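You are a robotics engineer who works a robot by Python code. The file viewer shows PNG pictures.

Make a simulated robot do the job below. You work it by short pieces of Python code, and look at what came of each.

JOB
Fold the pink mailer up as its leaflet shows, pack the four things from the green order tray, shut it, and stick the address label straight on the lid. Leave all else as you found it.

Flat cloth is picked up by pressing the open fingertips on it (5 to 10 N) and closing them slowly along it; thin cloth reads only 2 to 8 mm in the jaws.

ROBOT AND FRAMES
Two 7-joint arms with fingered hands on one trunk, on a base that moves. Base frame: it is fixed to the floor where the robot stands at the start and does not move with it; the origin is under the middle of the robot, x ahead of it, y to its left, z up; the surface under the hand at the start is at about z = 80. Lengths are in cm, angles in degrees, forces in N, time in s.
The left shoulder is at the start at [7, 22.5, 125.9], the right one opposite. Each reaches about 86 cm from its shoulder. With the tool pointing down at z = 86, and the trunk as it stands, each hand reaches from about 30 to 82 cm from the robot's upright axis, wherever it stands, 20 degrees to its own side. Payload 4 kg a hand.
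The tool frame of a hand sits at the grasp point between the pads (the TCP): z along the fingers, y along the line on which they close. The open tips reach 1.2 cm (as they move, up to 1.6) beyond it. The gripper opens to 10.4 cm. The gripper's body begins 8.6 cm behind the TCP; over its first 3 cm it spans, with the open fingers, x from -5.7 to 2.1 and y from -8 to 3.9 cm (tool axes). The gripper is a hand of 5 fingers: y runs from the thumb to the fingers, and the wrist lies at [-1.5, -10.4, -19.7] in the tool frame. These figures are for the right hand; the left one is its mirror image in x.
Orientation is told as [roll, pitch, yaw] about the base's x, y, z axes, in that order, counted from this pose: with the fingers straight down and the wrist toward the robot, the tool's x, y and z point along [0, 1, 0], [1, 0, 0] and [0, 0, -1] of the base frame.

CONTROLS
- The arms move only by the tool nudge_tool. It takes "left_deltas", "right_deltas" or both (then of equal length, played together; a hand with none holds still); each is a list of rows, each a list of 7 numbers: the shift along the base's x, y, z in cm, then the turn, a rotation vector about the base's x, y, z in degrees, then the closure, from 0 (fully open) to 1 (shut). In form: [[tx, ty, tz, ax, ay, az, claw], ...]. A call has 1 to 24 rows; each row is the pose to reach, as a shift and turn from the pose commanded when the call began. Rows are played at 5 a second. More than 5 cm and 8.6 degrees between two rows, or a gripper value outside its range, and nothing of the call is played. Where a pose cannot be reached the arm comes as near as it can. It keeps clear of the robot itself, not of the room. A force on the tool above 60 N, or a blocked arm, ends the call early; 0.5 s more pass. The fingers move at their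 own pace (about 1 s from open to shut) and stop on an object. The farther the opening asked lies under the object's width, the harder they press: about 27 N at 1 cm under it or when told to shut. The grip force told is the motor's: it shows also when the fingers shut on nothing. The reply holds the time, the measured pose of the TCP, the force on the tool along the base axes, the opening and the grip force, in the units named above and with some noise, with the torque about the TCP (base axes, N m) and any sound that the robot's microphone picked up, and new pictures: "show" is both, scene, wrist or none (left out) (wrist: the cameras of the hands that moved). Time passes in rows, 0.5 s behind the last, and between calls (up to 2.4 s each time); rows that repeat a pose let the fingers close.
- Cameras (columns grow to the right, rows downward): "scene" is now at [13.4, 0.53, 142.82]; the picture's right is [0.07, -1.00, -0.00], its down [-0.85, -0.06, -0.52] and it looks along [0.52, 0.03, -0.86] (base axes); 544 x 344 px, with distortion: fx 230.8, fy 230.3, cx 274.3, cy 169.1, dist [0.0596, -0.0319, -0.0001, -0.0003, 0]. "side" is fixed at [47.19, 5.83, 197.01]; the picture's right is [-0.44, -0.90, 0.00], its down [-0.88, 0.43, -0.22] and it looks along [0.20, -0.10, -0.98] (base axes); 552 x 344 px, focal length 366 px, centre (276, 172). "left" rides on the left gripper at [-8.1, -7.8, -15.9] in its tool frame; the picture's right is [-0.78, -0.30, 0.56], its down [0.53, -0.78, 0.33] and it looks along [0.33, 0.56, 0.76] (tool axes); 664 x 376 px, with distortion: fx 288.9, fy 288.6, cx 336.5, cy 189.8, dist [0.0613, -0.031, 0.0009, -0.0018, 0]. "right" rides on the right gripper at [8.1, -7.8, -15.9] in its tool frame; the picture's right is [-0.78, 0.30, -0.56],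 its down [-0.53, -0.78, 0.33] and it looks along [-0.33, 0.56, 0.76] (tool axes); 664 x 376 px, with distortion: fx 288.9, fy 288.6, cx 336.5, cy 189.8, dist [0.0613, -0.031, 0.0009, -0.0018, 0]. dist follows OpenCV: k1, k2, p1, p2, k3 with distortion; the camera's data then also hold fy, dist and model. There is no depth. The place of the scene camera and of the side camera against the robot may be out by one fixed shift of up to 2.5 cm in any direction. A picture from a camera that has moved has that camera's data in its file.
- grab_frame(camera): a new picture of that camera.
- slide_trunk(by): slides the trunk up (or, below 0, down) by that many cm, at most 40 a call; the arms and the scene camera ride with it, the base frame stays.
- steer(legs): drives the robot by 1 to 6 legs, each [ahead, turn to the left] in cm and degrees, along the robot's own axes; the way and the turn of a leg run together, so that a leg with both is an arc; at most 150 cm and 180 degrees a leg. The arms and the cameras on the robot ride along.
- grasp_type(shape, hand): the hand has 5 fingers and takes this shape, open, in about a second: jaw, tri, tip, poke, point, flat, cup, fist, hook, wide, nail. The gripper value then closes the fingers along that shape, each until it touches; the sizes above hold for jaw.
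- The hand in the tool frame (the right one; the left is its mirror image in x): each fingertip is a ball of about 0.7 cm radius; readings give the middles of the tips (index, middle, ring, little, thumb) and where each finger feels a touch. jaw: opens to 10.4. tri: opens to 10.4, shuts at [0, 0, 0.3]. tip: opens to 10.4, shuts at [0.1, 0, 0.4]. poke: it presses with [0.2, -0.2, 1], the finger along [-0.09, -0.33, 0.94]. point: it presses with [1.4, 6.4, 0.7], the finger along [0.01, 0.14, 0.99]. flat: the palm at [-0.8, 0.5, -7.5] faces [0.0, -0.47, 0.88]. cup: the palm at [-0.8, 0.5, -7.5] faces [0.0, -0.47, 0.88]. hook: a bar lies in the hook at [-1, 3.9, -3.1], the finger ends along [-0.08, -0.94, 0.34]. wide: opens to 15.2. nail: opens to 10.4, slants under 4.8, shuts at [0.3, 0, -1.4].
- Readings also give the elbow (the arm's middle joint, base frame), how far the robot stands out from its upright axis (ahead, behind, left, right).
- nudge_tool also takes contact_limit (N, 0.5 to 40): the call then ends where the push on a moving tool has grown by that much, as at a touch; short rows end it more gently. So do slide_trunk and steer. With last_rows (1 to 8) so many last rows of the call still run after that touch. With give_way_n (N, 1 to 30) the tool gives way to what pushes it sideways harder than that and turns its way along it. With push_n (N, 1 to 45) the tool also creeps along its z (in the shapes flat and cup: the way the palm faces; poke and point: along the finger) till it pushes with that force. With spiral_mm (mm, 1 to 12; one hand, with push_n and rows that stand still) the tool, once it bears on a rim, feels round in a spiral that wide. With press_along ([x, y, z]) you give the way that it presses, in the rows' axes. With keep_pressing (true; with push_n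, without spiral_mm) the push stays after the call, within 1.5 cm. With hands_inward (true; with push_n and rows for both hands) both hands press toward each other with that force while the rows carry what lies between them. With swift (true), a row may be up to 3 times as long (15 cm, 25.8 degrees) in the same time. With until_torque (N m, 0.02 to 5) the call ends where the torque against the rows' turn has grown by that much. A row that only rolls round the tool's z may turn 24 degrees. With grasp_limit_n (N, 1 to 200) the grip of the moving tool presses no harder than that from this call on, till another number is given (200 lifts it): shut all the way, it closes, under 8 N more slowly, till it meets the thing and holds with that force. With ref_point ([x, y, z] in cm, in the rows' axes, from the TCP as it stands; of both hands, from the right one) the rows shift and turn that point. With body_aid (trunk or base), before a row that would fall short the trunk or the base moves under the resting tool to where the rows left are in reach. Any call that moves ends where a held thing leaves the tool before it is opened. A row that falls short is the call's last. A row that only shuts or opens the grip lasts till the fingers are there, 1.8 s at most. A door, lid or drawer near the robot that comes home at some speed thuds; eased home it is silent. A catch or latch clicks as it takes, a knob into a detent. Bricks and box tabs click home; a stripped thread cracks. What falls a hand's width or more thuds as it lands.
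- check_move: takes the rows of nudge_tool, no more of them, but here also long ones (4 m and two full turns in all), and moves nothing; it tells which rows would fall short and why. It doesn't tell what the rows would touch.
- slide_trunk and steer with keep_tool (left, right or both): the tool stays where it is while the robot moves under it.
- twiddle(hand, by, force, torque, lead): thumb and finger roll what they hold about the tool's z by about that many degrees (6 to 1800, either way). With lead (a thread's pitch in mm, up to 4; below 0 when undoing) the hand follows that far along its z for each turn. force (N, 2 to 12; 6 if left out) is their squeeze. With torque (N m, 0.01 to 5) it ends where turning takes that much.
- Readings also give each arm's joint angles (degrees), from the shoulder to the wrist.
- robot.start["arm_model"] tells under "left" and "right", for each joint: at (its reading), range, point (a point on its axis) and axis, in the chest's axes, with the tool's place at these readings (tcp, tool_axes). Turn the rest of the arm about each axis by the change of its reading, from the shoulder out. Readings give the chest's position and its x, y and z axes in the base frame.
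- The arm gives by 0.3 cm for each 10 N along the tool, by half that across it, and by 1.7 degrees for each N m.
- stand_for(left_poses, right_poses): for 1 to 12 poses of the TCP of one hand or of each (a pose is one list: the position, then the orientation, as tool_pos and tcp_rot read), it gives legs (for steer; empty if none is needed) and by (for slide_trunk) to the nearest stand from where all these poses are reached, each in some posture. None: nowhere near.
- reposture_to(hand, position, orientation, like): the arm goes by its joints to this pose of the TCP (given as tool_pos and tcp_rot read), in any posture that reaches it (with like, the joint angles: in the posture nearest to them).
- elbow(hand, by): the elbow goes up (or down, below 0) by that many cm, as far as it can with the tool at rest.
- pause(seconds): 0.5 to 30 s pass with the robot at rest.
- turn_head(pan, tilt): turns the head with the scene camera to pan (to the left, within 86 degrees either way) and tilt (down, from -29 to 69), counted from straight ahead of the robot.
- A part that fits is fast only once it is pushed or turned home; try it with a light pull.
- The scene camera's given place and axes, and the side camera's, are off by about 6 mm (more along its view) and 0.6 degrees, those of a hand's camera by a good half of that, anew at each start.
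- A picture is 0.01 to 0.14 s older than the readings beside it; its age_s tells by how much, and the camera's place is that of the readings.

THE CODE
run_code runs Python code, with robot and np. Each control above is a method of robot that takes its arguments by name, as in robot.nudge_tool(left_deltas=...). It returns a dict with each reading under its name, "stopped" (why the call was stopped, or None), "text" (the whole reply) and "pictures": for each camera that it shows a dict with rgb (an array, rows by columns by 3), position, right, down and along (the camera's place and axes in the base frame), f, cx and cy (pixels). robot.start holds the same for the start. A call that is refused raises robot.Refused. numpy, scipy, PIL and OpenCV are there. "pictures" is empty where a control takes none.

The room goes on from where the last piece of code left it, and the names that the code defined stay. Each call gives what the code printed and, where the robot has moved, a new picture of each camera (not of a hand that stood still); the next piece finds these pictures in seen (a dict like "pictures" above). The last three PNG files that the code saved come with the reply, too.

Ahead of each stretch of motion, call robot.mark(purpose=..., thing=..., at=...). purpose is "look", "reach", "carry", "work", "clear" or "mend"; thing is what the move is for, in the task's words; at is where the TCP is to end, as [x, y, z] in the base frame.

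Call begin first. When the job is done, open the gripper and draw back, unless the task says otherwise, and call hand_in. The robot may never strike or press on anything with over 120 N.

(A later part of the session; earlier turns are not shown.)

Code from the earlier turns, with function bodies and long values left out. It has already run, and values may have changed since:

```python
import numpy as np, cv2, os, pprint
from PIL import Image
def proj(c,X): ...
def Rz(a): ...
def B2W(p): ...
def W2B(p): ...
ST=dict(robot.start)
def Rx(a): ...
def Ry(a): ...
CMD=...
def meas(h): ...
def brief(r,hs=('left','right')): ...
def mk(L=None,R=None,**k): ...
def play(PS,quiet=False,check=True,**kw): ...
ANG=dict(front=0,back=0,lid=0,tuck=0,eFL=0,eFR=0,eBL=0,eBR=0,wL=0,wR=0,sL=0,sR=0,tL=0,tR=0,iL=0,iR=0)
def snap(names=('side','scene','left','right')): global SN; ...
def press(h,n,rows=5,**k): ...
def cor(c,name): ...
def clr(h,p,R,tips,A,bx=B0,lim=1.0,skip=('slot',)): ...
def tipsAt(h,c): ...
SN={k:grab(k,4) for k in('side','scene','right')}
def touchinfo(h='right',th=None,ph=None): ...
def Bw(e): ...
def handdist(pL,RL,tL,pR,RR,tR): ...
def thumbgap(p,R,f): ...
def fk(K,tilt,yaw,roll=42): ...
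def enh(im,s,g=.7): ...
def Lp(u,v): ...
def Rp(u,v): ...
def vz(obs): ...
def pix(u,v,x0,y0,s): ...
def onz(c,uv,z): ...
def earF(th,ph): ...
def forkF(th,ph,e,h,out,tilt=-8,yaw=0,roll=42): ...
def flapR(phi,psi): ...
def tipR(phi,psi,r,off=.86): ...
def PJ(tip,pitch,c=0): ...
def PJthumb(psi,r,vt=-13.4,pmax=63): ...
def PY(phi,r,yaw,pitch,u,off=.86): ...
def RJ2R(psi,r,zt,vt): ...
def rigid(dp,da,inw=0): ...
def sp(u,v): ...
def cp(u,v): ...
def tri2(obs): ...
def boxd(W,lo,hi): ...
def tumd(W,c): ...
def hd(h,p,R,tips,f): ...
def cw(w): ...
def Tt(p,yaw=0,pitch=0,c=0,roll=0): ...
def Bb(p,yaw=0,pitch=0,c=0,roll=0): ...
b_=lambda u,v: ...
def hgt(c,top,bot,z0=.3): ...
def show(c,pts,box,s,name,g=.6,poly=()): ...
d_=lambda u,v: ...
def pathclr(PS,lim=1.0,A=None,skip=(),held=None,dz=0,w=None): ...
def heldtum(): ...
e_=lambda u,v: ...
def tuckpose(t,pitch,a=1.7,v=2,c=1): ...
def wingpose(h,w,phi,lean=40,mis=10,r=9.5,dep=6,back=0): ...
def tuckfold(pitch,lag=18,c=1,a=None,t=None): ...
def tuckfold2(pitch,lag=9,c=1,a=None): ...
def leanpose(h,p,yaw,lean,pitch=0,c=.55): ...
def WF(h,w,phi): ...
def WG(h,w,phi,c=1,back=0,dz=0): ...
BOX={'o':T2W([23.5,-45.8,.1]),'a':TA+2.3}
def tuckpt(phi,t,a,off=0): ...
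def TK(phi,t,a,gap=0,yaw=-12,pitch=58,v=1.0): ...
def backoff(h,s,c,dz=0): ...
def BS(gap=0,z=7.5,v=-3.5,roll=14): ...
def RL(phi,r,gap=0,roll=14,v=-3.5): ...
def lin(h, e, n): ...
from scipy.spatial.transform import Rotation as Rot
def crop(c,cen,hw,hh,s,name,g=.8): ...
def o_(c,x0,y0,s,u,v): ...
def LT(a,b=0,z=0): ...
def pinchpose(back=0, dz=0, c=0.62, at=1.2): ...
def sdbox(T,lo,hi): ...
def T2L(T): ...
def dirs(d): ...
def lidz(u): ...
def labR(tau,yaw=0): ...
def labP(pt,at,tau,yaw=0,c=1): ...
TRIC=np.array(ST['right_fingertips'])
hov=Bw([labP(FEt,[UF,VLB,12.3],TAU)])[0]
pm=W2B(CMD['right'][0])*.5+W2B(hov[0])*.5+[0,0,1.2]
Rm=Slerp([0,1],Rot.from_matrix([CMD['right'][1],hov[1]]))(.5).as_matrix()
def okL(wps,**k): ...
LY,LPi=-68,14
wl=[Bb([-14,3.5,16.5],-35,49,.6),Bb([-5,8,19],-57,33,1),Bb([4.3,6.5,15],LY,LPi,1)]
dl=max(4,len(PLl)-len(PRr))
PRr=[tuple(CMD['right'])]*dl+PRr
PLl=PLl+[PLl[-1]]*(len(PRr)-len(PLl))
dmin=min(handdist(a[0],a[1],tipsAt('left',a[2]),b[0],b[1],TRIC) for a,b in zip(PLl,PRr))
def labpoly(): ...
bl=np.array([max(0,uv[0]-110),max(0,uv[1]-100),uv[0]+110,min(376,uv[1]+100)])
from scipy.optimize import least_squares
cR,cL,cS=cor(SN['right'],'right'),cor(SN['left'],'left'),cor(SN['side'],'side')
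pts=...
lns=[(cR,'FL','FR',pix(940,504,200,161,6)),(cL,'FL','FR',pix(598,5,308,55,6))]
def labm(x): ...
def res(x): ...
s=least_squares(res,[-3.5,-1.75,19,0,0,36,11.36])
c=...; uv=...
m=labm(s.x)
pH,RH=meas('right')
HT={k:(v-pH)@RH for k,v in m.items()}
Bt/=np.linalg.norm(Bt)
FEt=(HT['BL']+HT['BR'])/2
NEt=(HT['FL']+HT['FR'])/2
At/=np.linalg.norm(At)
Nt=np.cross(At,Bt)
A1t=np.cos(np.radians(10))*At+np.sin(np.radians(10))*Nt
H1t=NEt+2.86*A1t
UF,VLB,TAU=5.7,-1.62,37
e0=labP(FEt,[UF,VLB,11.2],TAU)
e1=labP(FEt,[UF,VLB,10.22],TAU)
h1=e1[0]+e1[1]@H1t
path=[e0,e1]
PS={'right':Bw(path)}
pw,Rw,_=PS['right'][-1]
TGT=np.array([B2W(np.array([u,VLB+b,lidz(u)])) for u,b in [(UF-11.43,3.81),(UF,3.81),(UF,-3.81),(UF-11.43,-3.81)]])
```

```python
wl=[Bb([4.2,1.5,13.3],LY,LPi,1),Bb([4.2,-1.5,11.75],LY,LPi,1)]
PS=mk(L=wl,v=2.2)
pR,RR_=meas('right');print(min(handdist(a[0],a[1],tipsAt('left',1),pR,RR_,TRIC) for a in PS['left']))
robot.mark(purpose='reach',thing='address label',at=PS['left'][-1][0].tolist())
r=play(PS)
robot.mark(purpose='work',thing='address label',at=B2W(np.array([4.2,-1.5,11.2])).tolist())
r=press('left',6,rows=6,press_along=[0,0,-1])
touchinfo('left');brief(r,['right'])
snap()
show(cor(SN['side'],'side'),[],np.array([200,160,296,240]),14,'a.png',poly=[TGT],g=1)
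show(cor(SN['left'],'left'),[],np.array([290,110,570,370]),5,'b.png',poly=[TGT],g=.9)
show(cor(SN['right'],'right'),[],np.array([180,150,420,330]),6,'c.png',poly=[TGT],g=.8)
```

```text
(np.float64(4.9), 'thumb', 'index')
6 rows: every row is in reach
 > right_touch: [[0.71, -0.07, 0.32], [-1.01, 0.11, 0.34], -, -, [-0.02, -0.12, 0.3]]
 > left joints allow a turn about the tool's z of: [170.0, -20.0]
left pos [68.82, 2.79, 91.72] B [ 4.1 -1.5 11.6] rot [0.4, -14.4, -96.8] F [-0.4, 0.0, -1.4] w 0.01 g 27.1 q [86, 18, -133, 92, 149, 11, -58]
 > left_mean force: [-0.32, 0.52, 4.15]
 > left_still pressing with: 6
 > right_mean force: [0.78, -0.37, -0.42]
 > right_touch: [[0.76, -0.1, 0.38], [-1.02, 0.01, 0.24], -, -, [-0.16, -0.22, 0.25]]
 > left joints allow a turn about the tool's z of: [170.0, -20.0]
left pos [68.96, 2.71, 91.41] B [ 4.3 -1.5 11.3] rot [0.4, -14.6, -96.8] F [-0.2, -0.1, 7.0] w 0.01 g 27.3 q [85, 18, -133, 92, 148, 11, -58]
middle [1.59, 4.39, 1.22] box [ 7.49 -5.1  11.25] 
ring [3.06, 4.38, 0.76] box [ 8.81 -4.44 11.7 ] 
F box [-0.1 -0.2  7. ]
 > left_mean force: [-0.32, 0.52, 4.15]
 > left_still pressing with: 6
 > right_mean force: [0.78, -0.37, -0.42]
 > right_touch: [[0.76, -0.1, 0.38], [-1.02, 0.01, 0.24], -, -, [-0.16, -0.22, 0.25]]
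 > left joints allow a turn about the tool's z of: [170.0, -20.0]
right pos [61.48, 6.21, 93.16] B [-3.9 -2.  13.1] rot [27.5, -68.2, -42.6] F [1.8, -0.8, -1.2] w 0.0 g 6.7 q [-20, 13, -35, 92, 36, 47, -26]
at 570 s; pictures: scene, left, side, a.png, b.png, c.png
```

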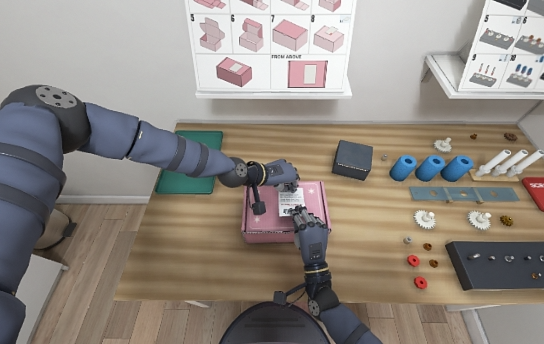

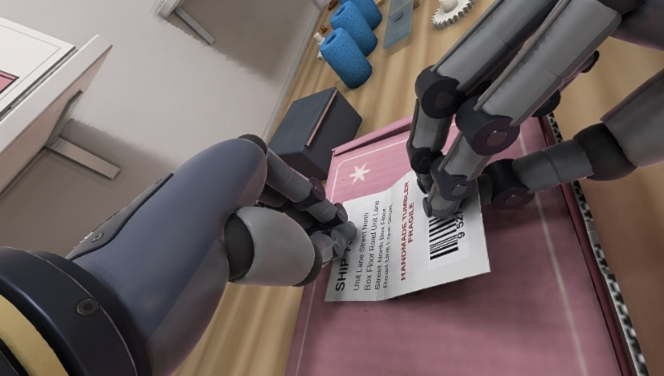

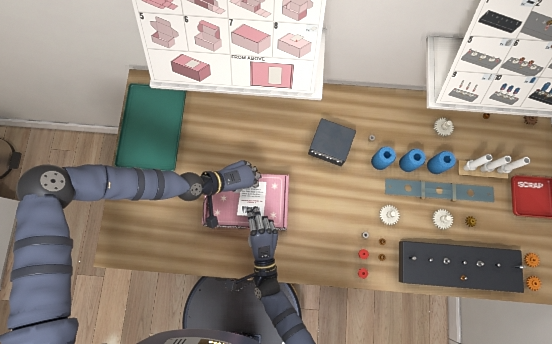

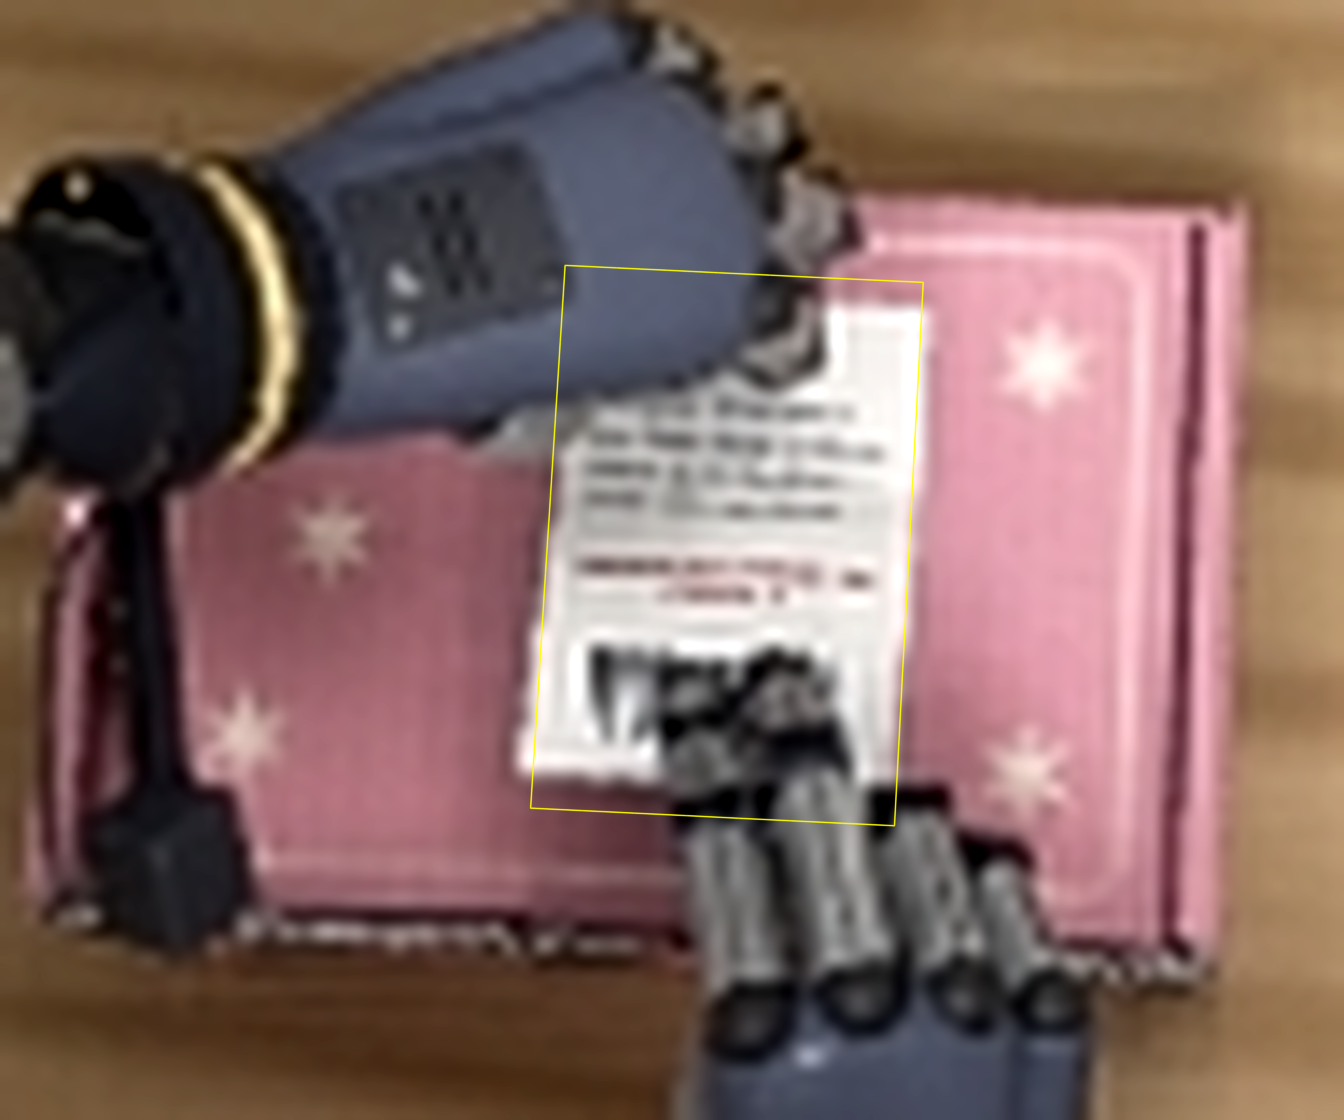

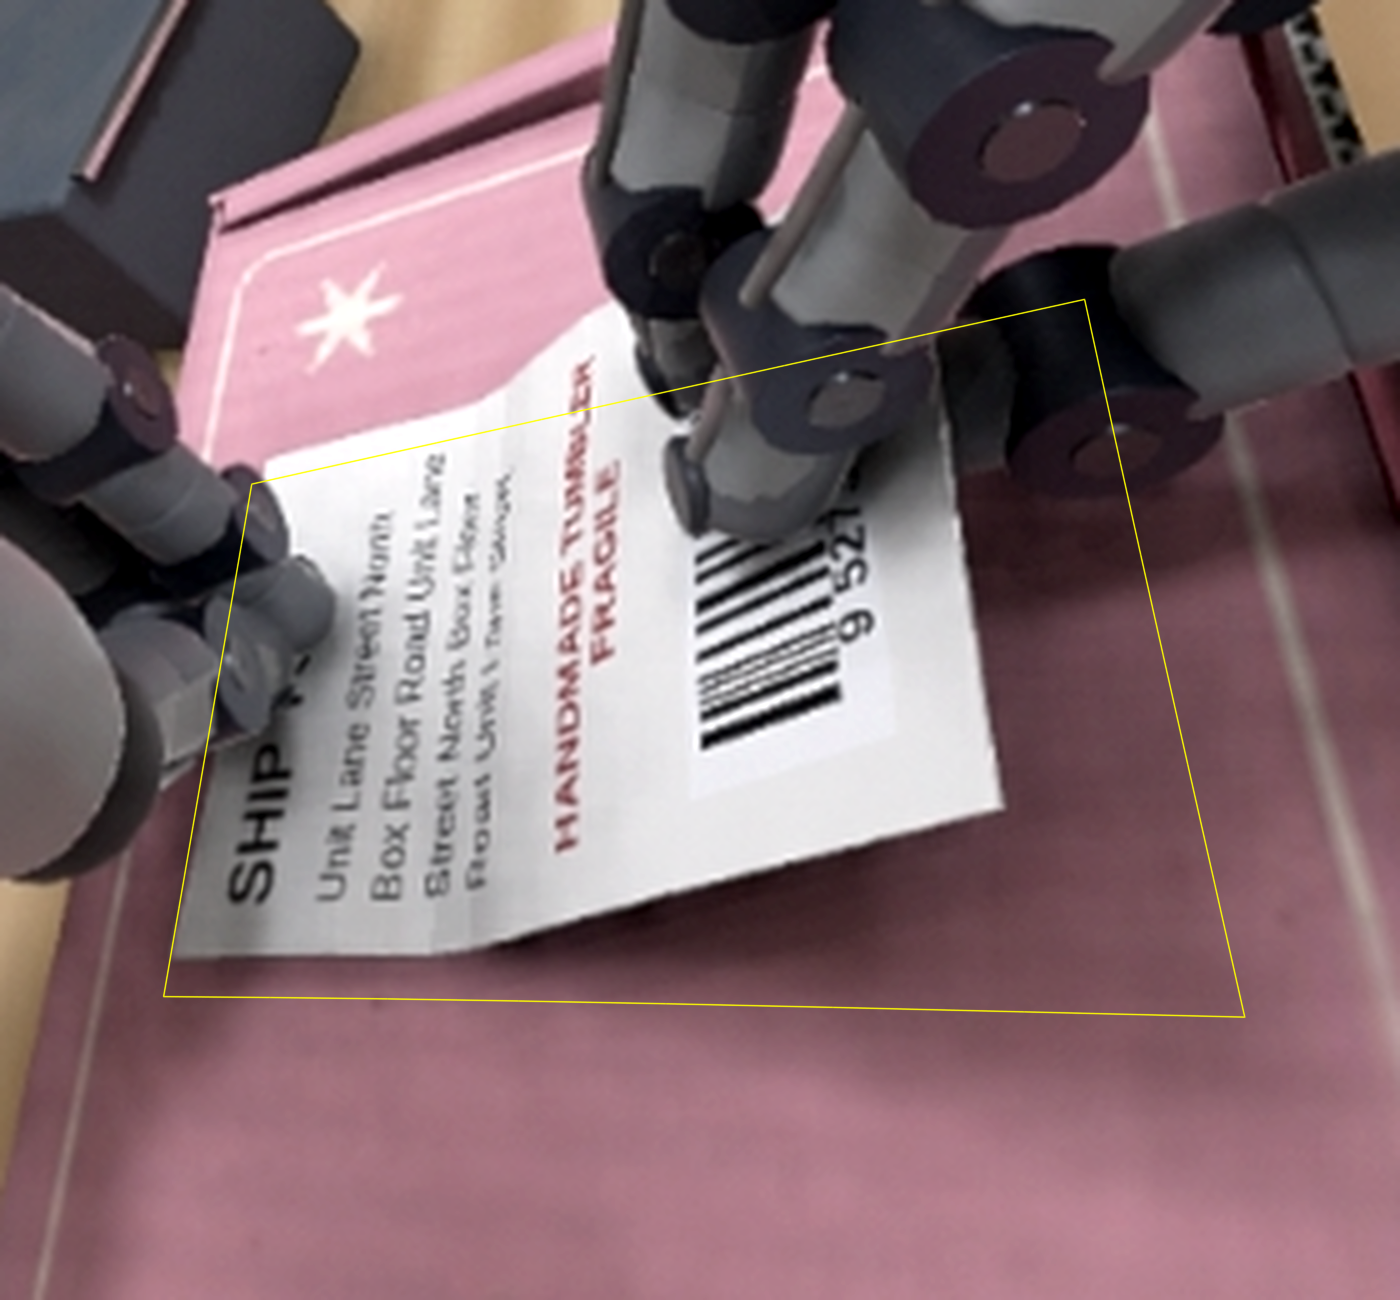

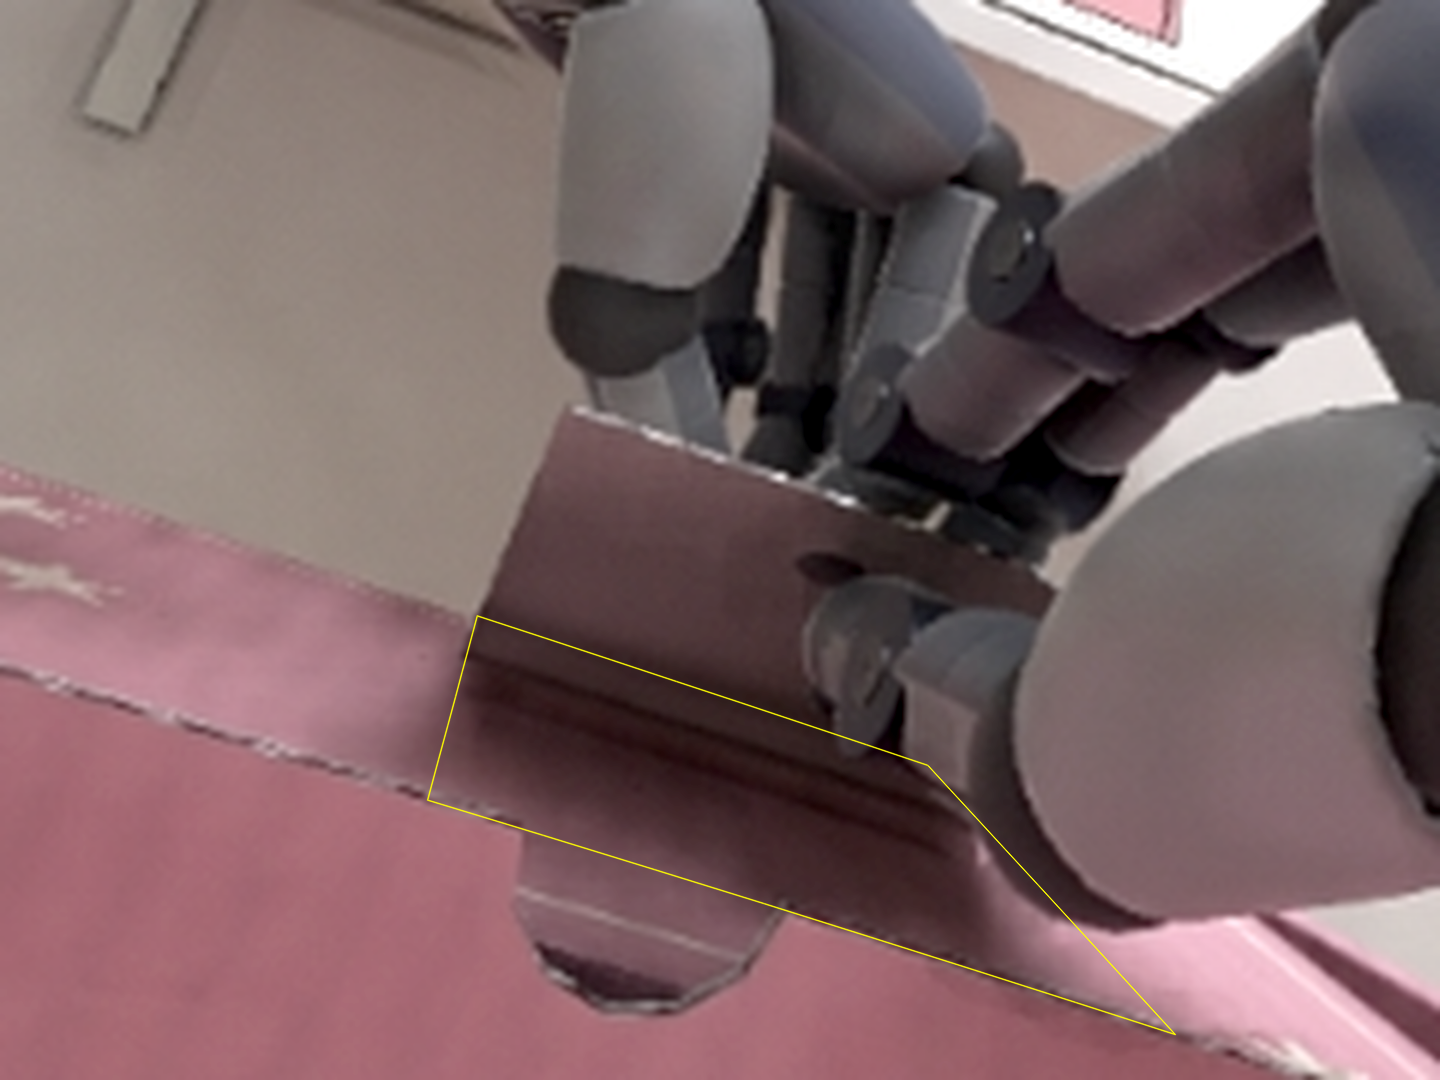

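```python
pb=W2B(CMD['right'][0]);Rb_=Rz(-BOX['a'])@CMD['right'][1]
d_=np.array([-np.cos(np.radians(30)),0,np.sin(np.radians(30))])
path=[(pb+[0,0,.2],Rb_,.88),(pb+[0,0,.4]+.4*d_,Rb_,.86),(pb+[0,0,.45]+1.3*d_,Rb_,.86),(pb+[0,0,.45]+2.5*d_,Rb_,.86),(pb+[0,0,.45]+3.9*d_,Rb_,.86),(pb+[0,-.5,.6]+5.2*d_,Rb_,.86)]
PS={'right':Bw(path)}
tt=TRIC.copy();tt[[0,1],1]+=.85;tt[4,1]-=.8
for pw,Rw,_ in PS['right']: print(clr('right',pw,Rw,tt,ANG,bx=BOX,lim=2.5,skip=('slot','e','i','w','tuck','floor')))
robot.mark(purpose='clear',thing='address label',at=PS['right'][-1][0].tolist())
r=play(PS);brief(r,['left'])
snap()
show(cor(SN['side'],'side'),[],np.array([200,160,296,240]),14,'a.png',poly=[TGT],g=1)
show(cor(SN['left'],'left'),[],np.array([290,110,570,370]),5,'b.png',poly=[TGT],g=.9)
show(cor(SN['right'],'right'),[],np.array([140,170,420,376]),5,'c.png',g=.8)
```

```text
{'front': (0.9, 'thumb'), 'lid': (1.5, 'thumb')}
{'front': (1.3, 'thumb'), 'lid': (1.9, 'thumb')}
{'front': (1.7, 'thumb'), 'lid': (2.5, 'thumb')}
{'front': (2.2, 'thumb')}
{}
{}
6 rows: every row is in reach
 > left_still pressing with: 6
 > right_touch: [-, -, -, -, [0.09, -1.08, 0.43]]
 > right joints allow a turn about the tool's z of: [60.0, -230.0]
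right pos [57.27, 7.99, 96.61] B [-8.5 -2.5 16.5] rot [27.5, -68.1, -42.6] F [-0.1, -0.2, 0.1] w 1.59 g 0.0 q [-28, 16, -36, 103, 36, 46, -30]
 > left_still pressing with: 6
 > right_touch: [-, -, -, -, [0.09, -1.08, 0.43]]
 > right joints allow a turn about the tool's z of: [60.0, -230.0]
left pos [68.92, 2.68, 91.39] B [ 4.3 -1.5 11.3] rot [0.6, -14.6, -96.9] F [-0.4, -0.3, 5.0] w 0.01 g 27.0 q [84, 18, -132, 92, 148, 11, -59]
at 572 s; pictures: scene, right, side, a.png, b.png, c.png
```

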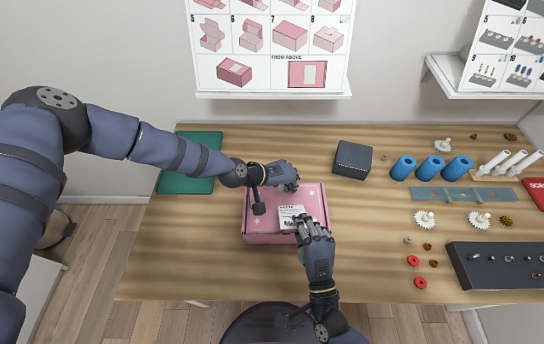

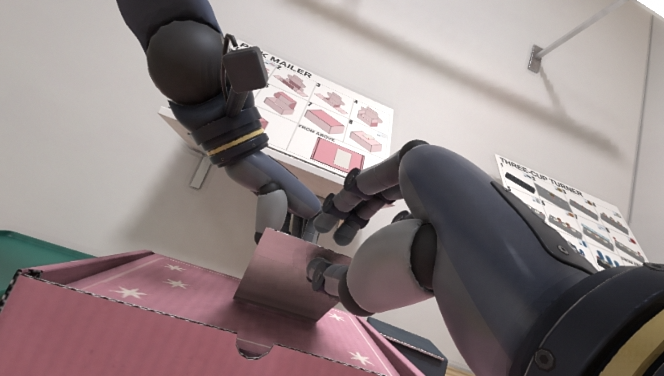

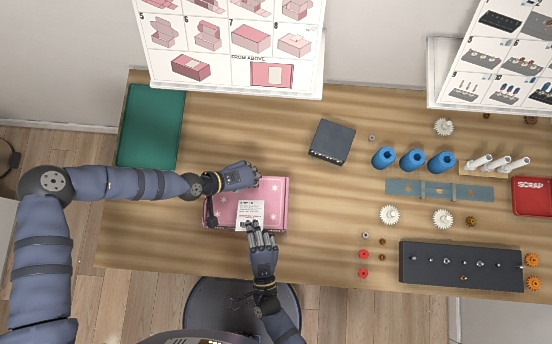

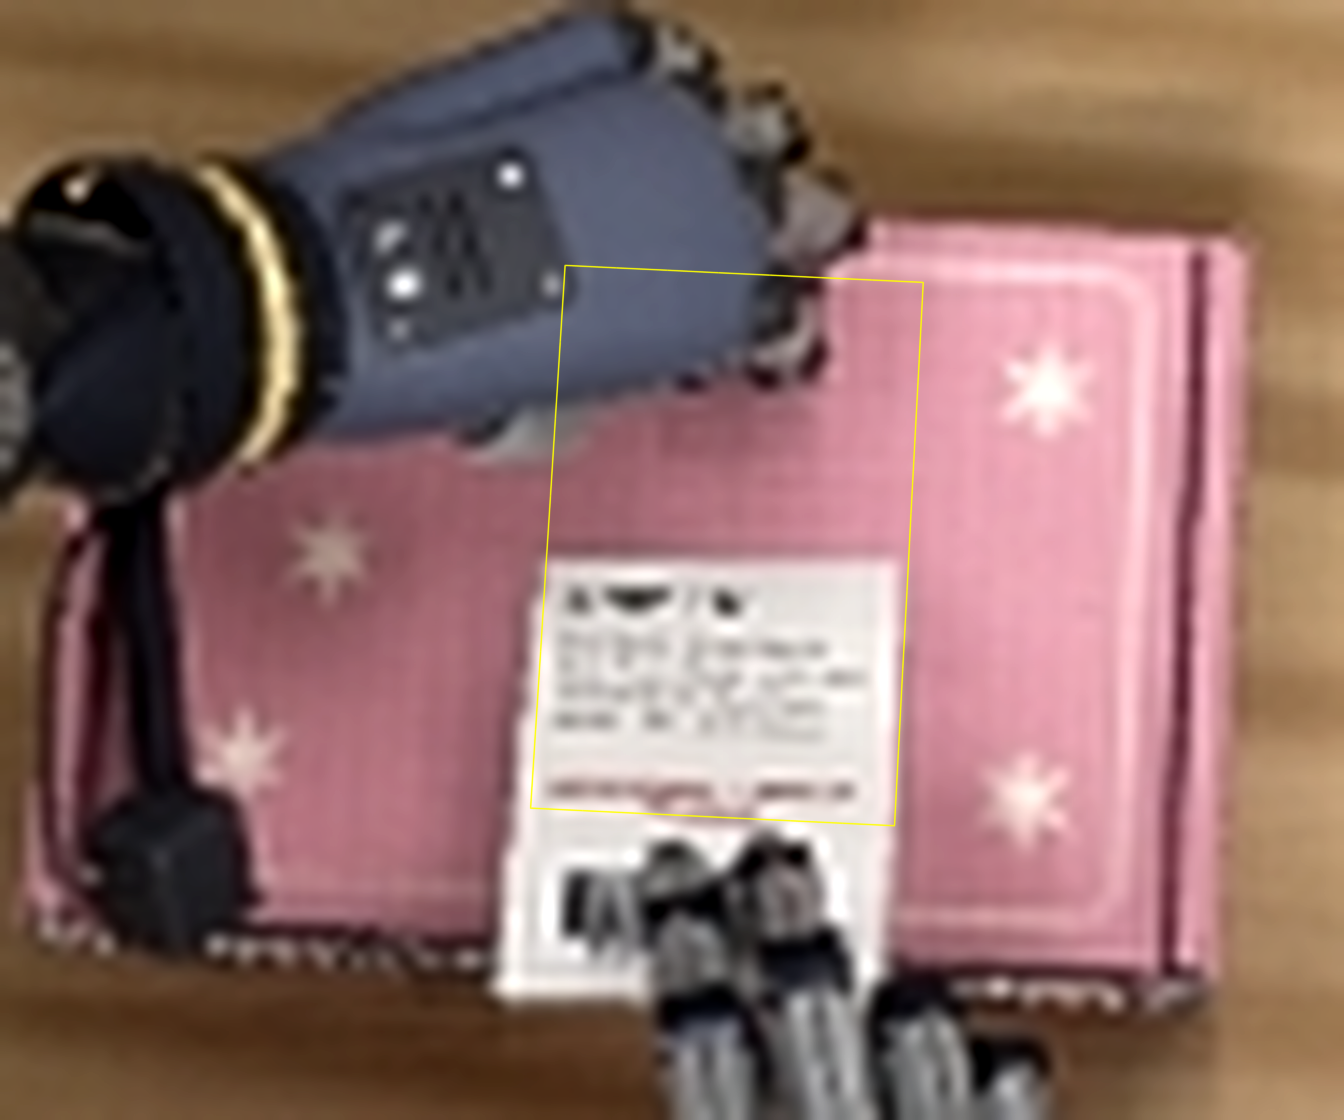

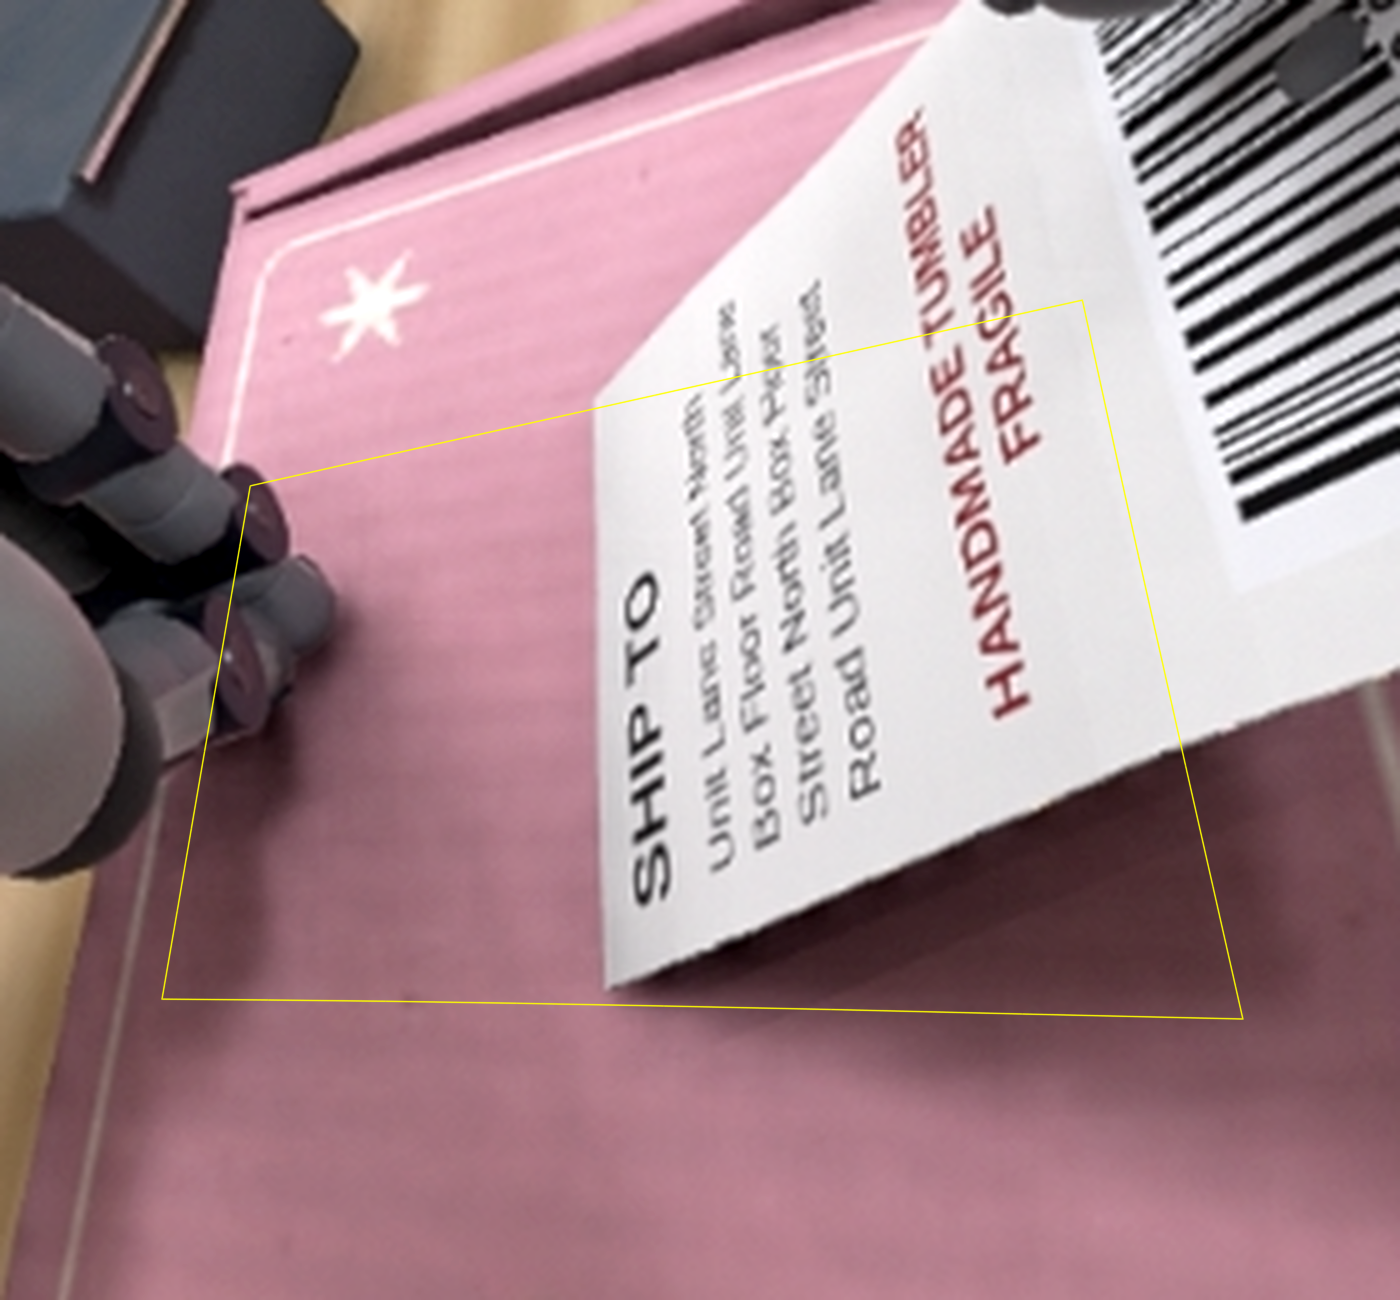

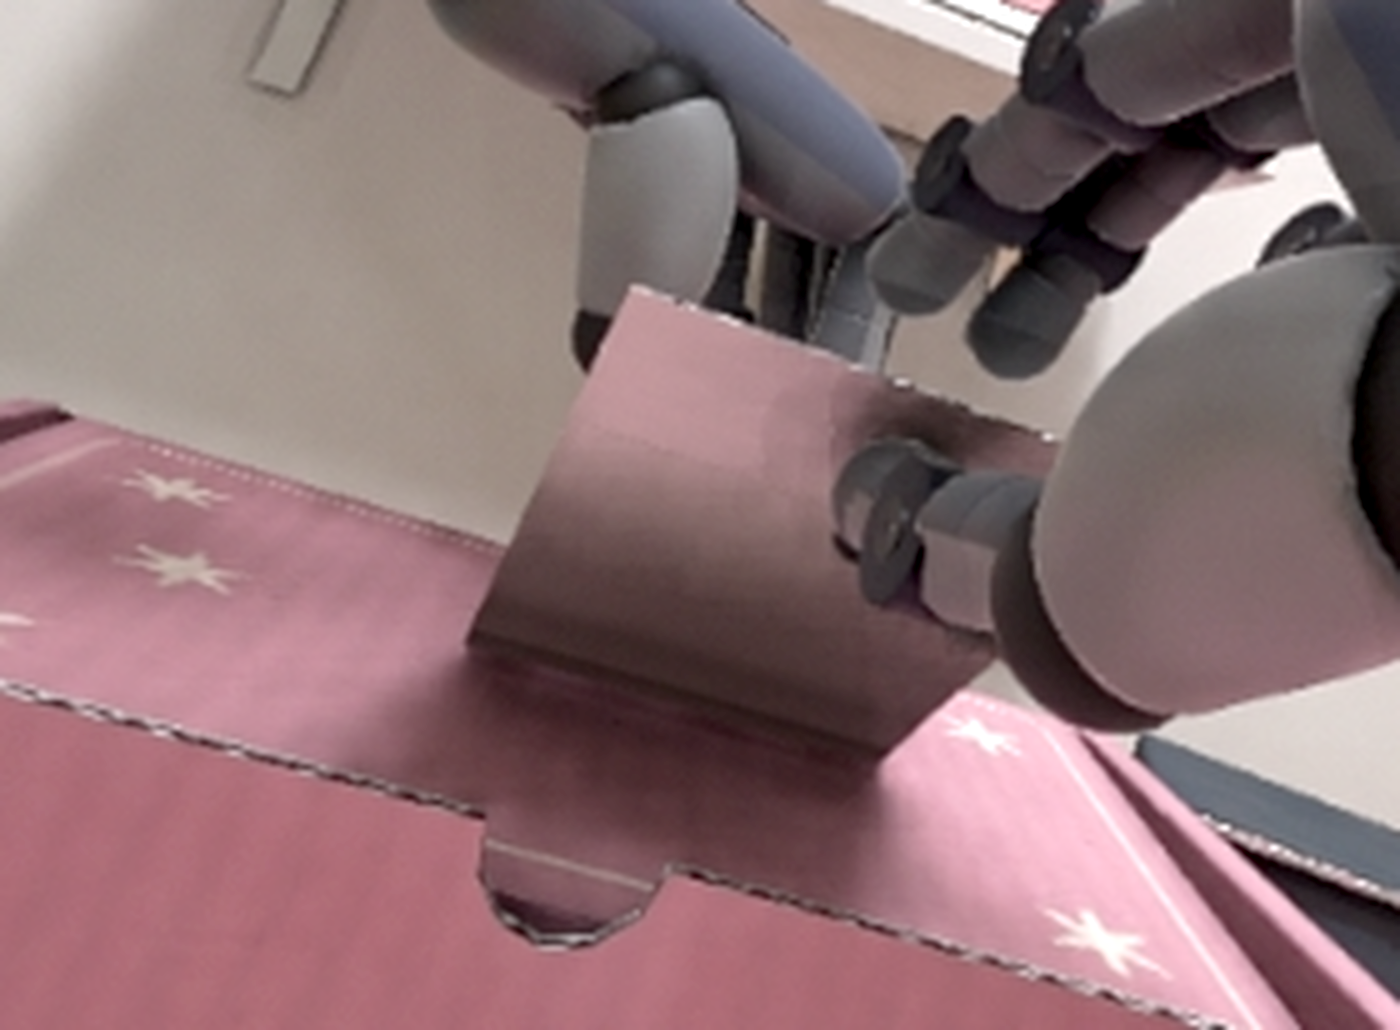

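```python
snap()
cR,cL,cS=cor(SN['right'],'right'),cor(SN['left'],'left'),cor(SN['side'],'side')
Image.fromarray(enh(cL['rgb'][20:376,300:664],4,.8)).save('a.png')
Image.fromarray(enh(cR['rgb'][195:330,220:370],9,.8)).save('b.png')
Image.fromarray(enh(cL['rgb'][40:200,480:664],8,.6)).save('c.png')
print(ST['right_fingertips'],ST['right_touch'],ST['right_wrist_force'])
```

```text
[[0.91, 1.3, 0.34], [-0.88, 1.32, 0.46], [-2.53, -0.69, -5.62], [-3.58, -0.76, -6.3], [-0.03, -1.82, 0.32]] [None, None, None, None, [0.09, -1.08, 0.43]] [-0.1, -0.2, 0.1]
at 575 s; pictures: a.png, b.png, c.png
```

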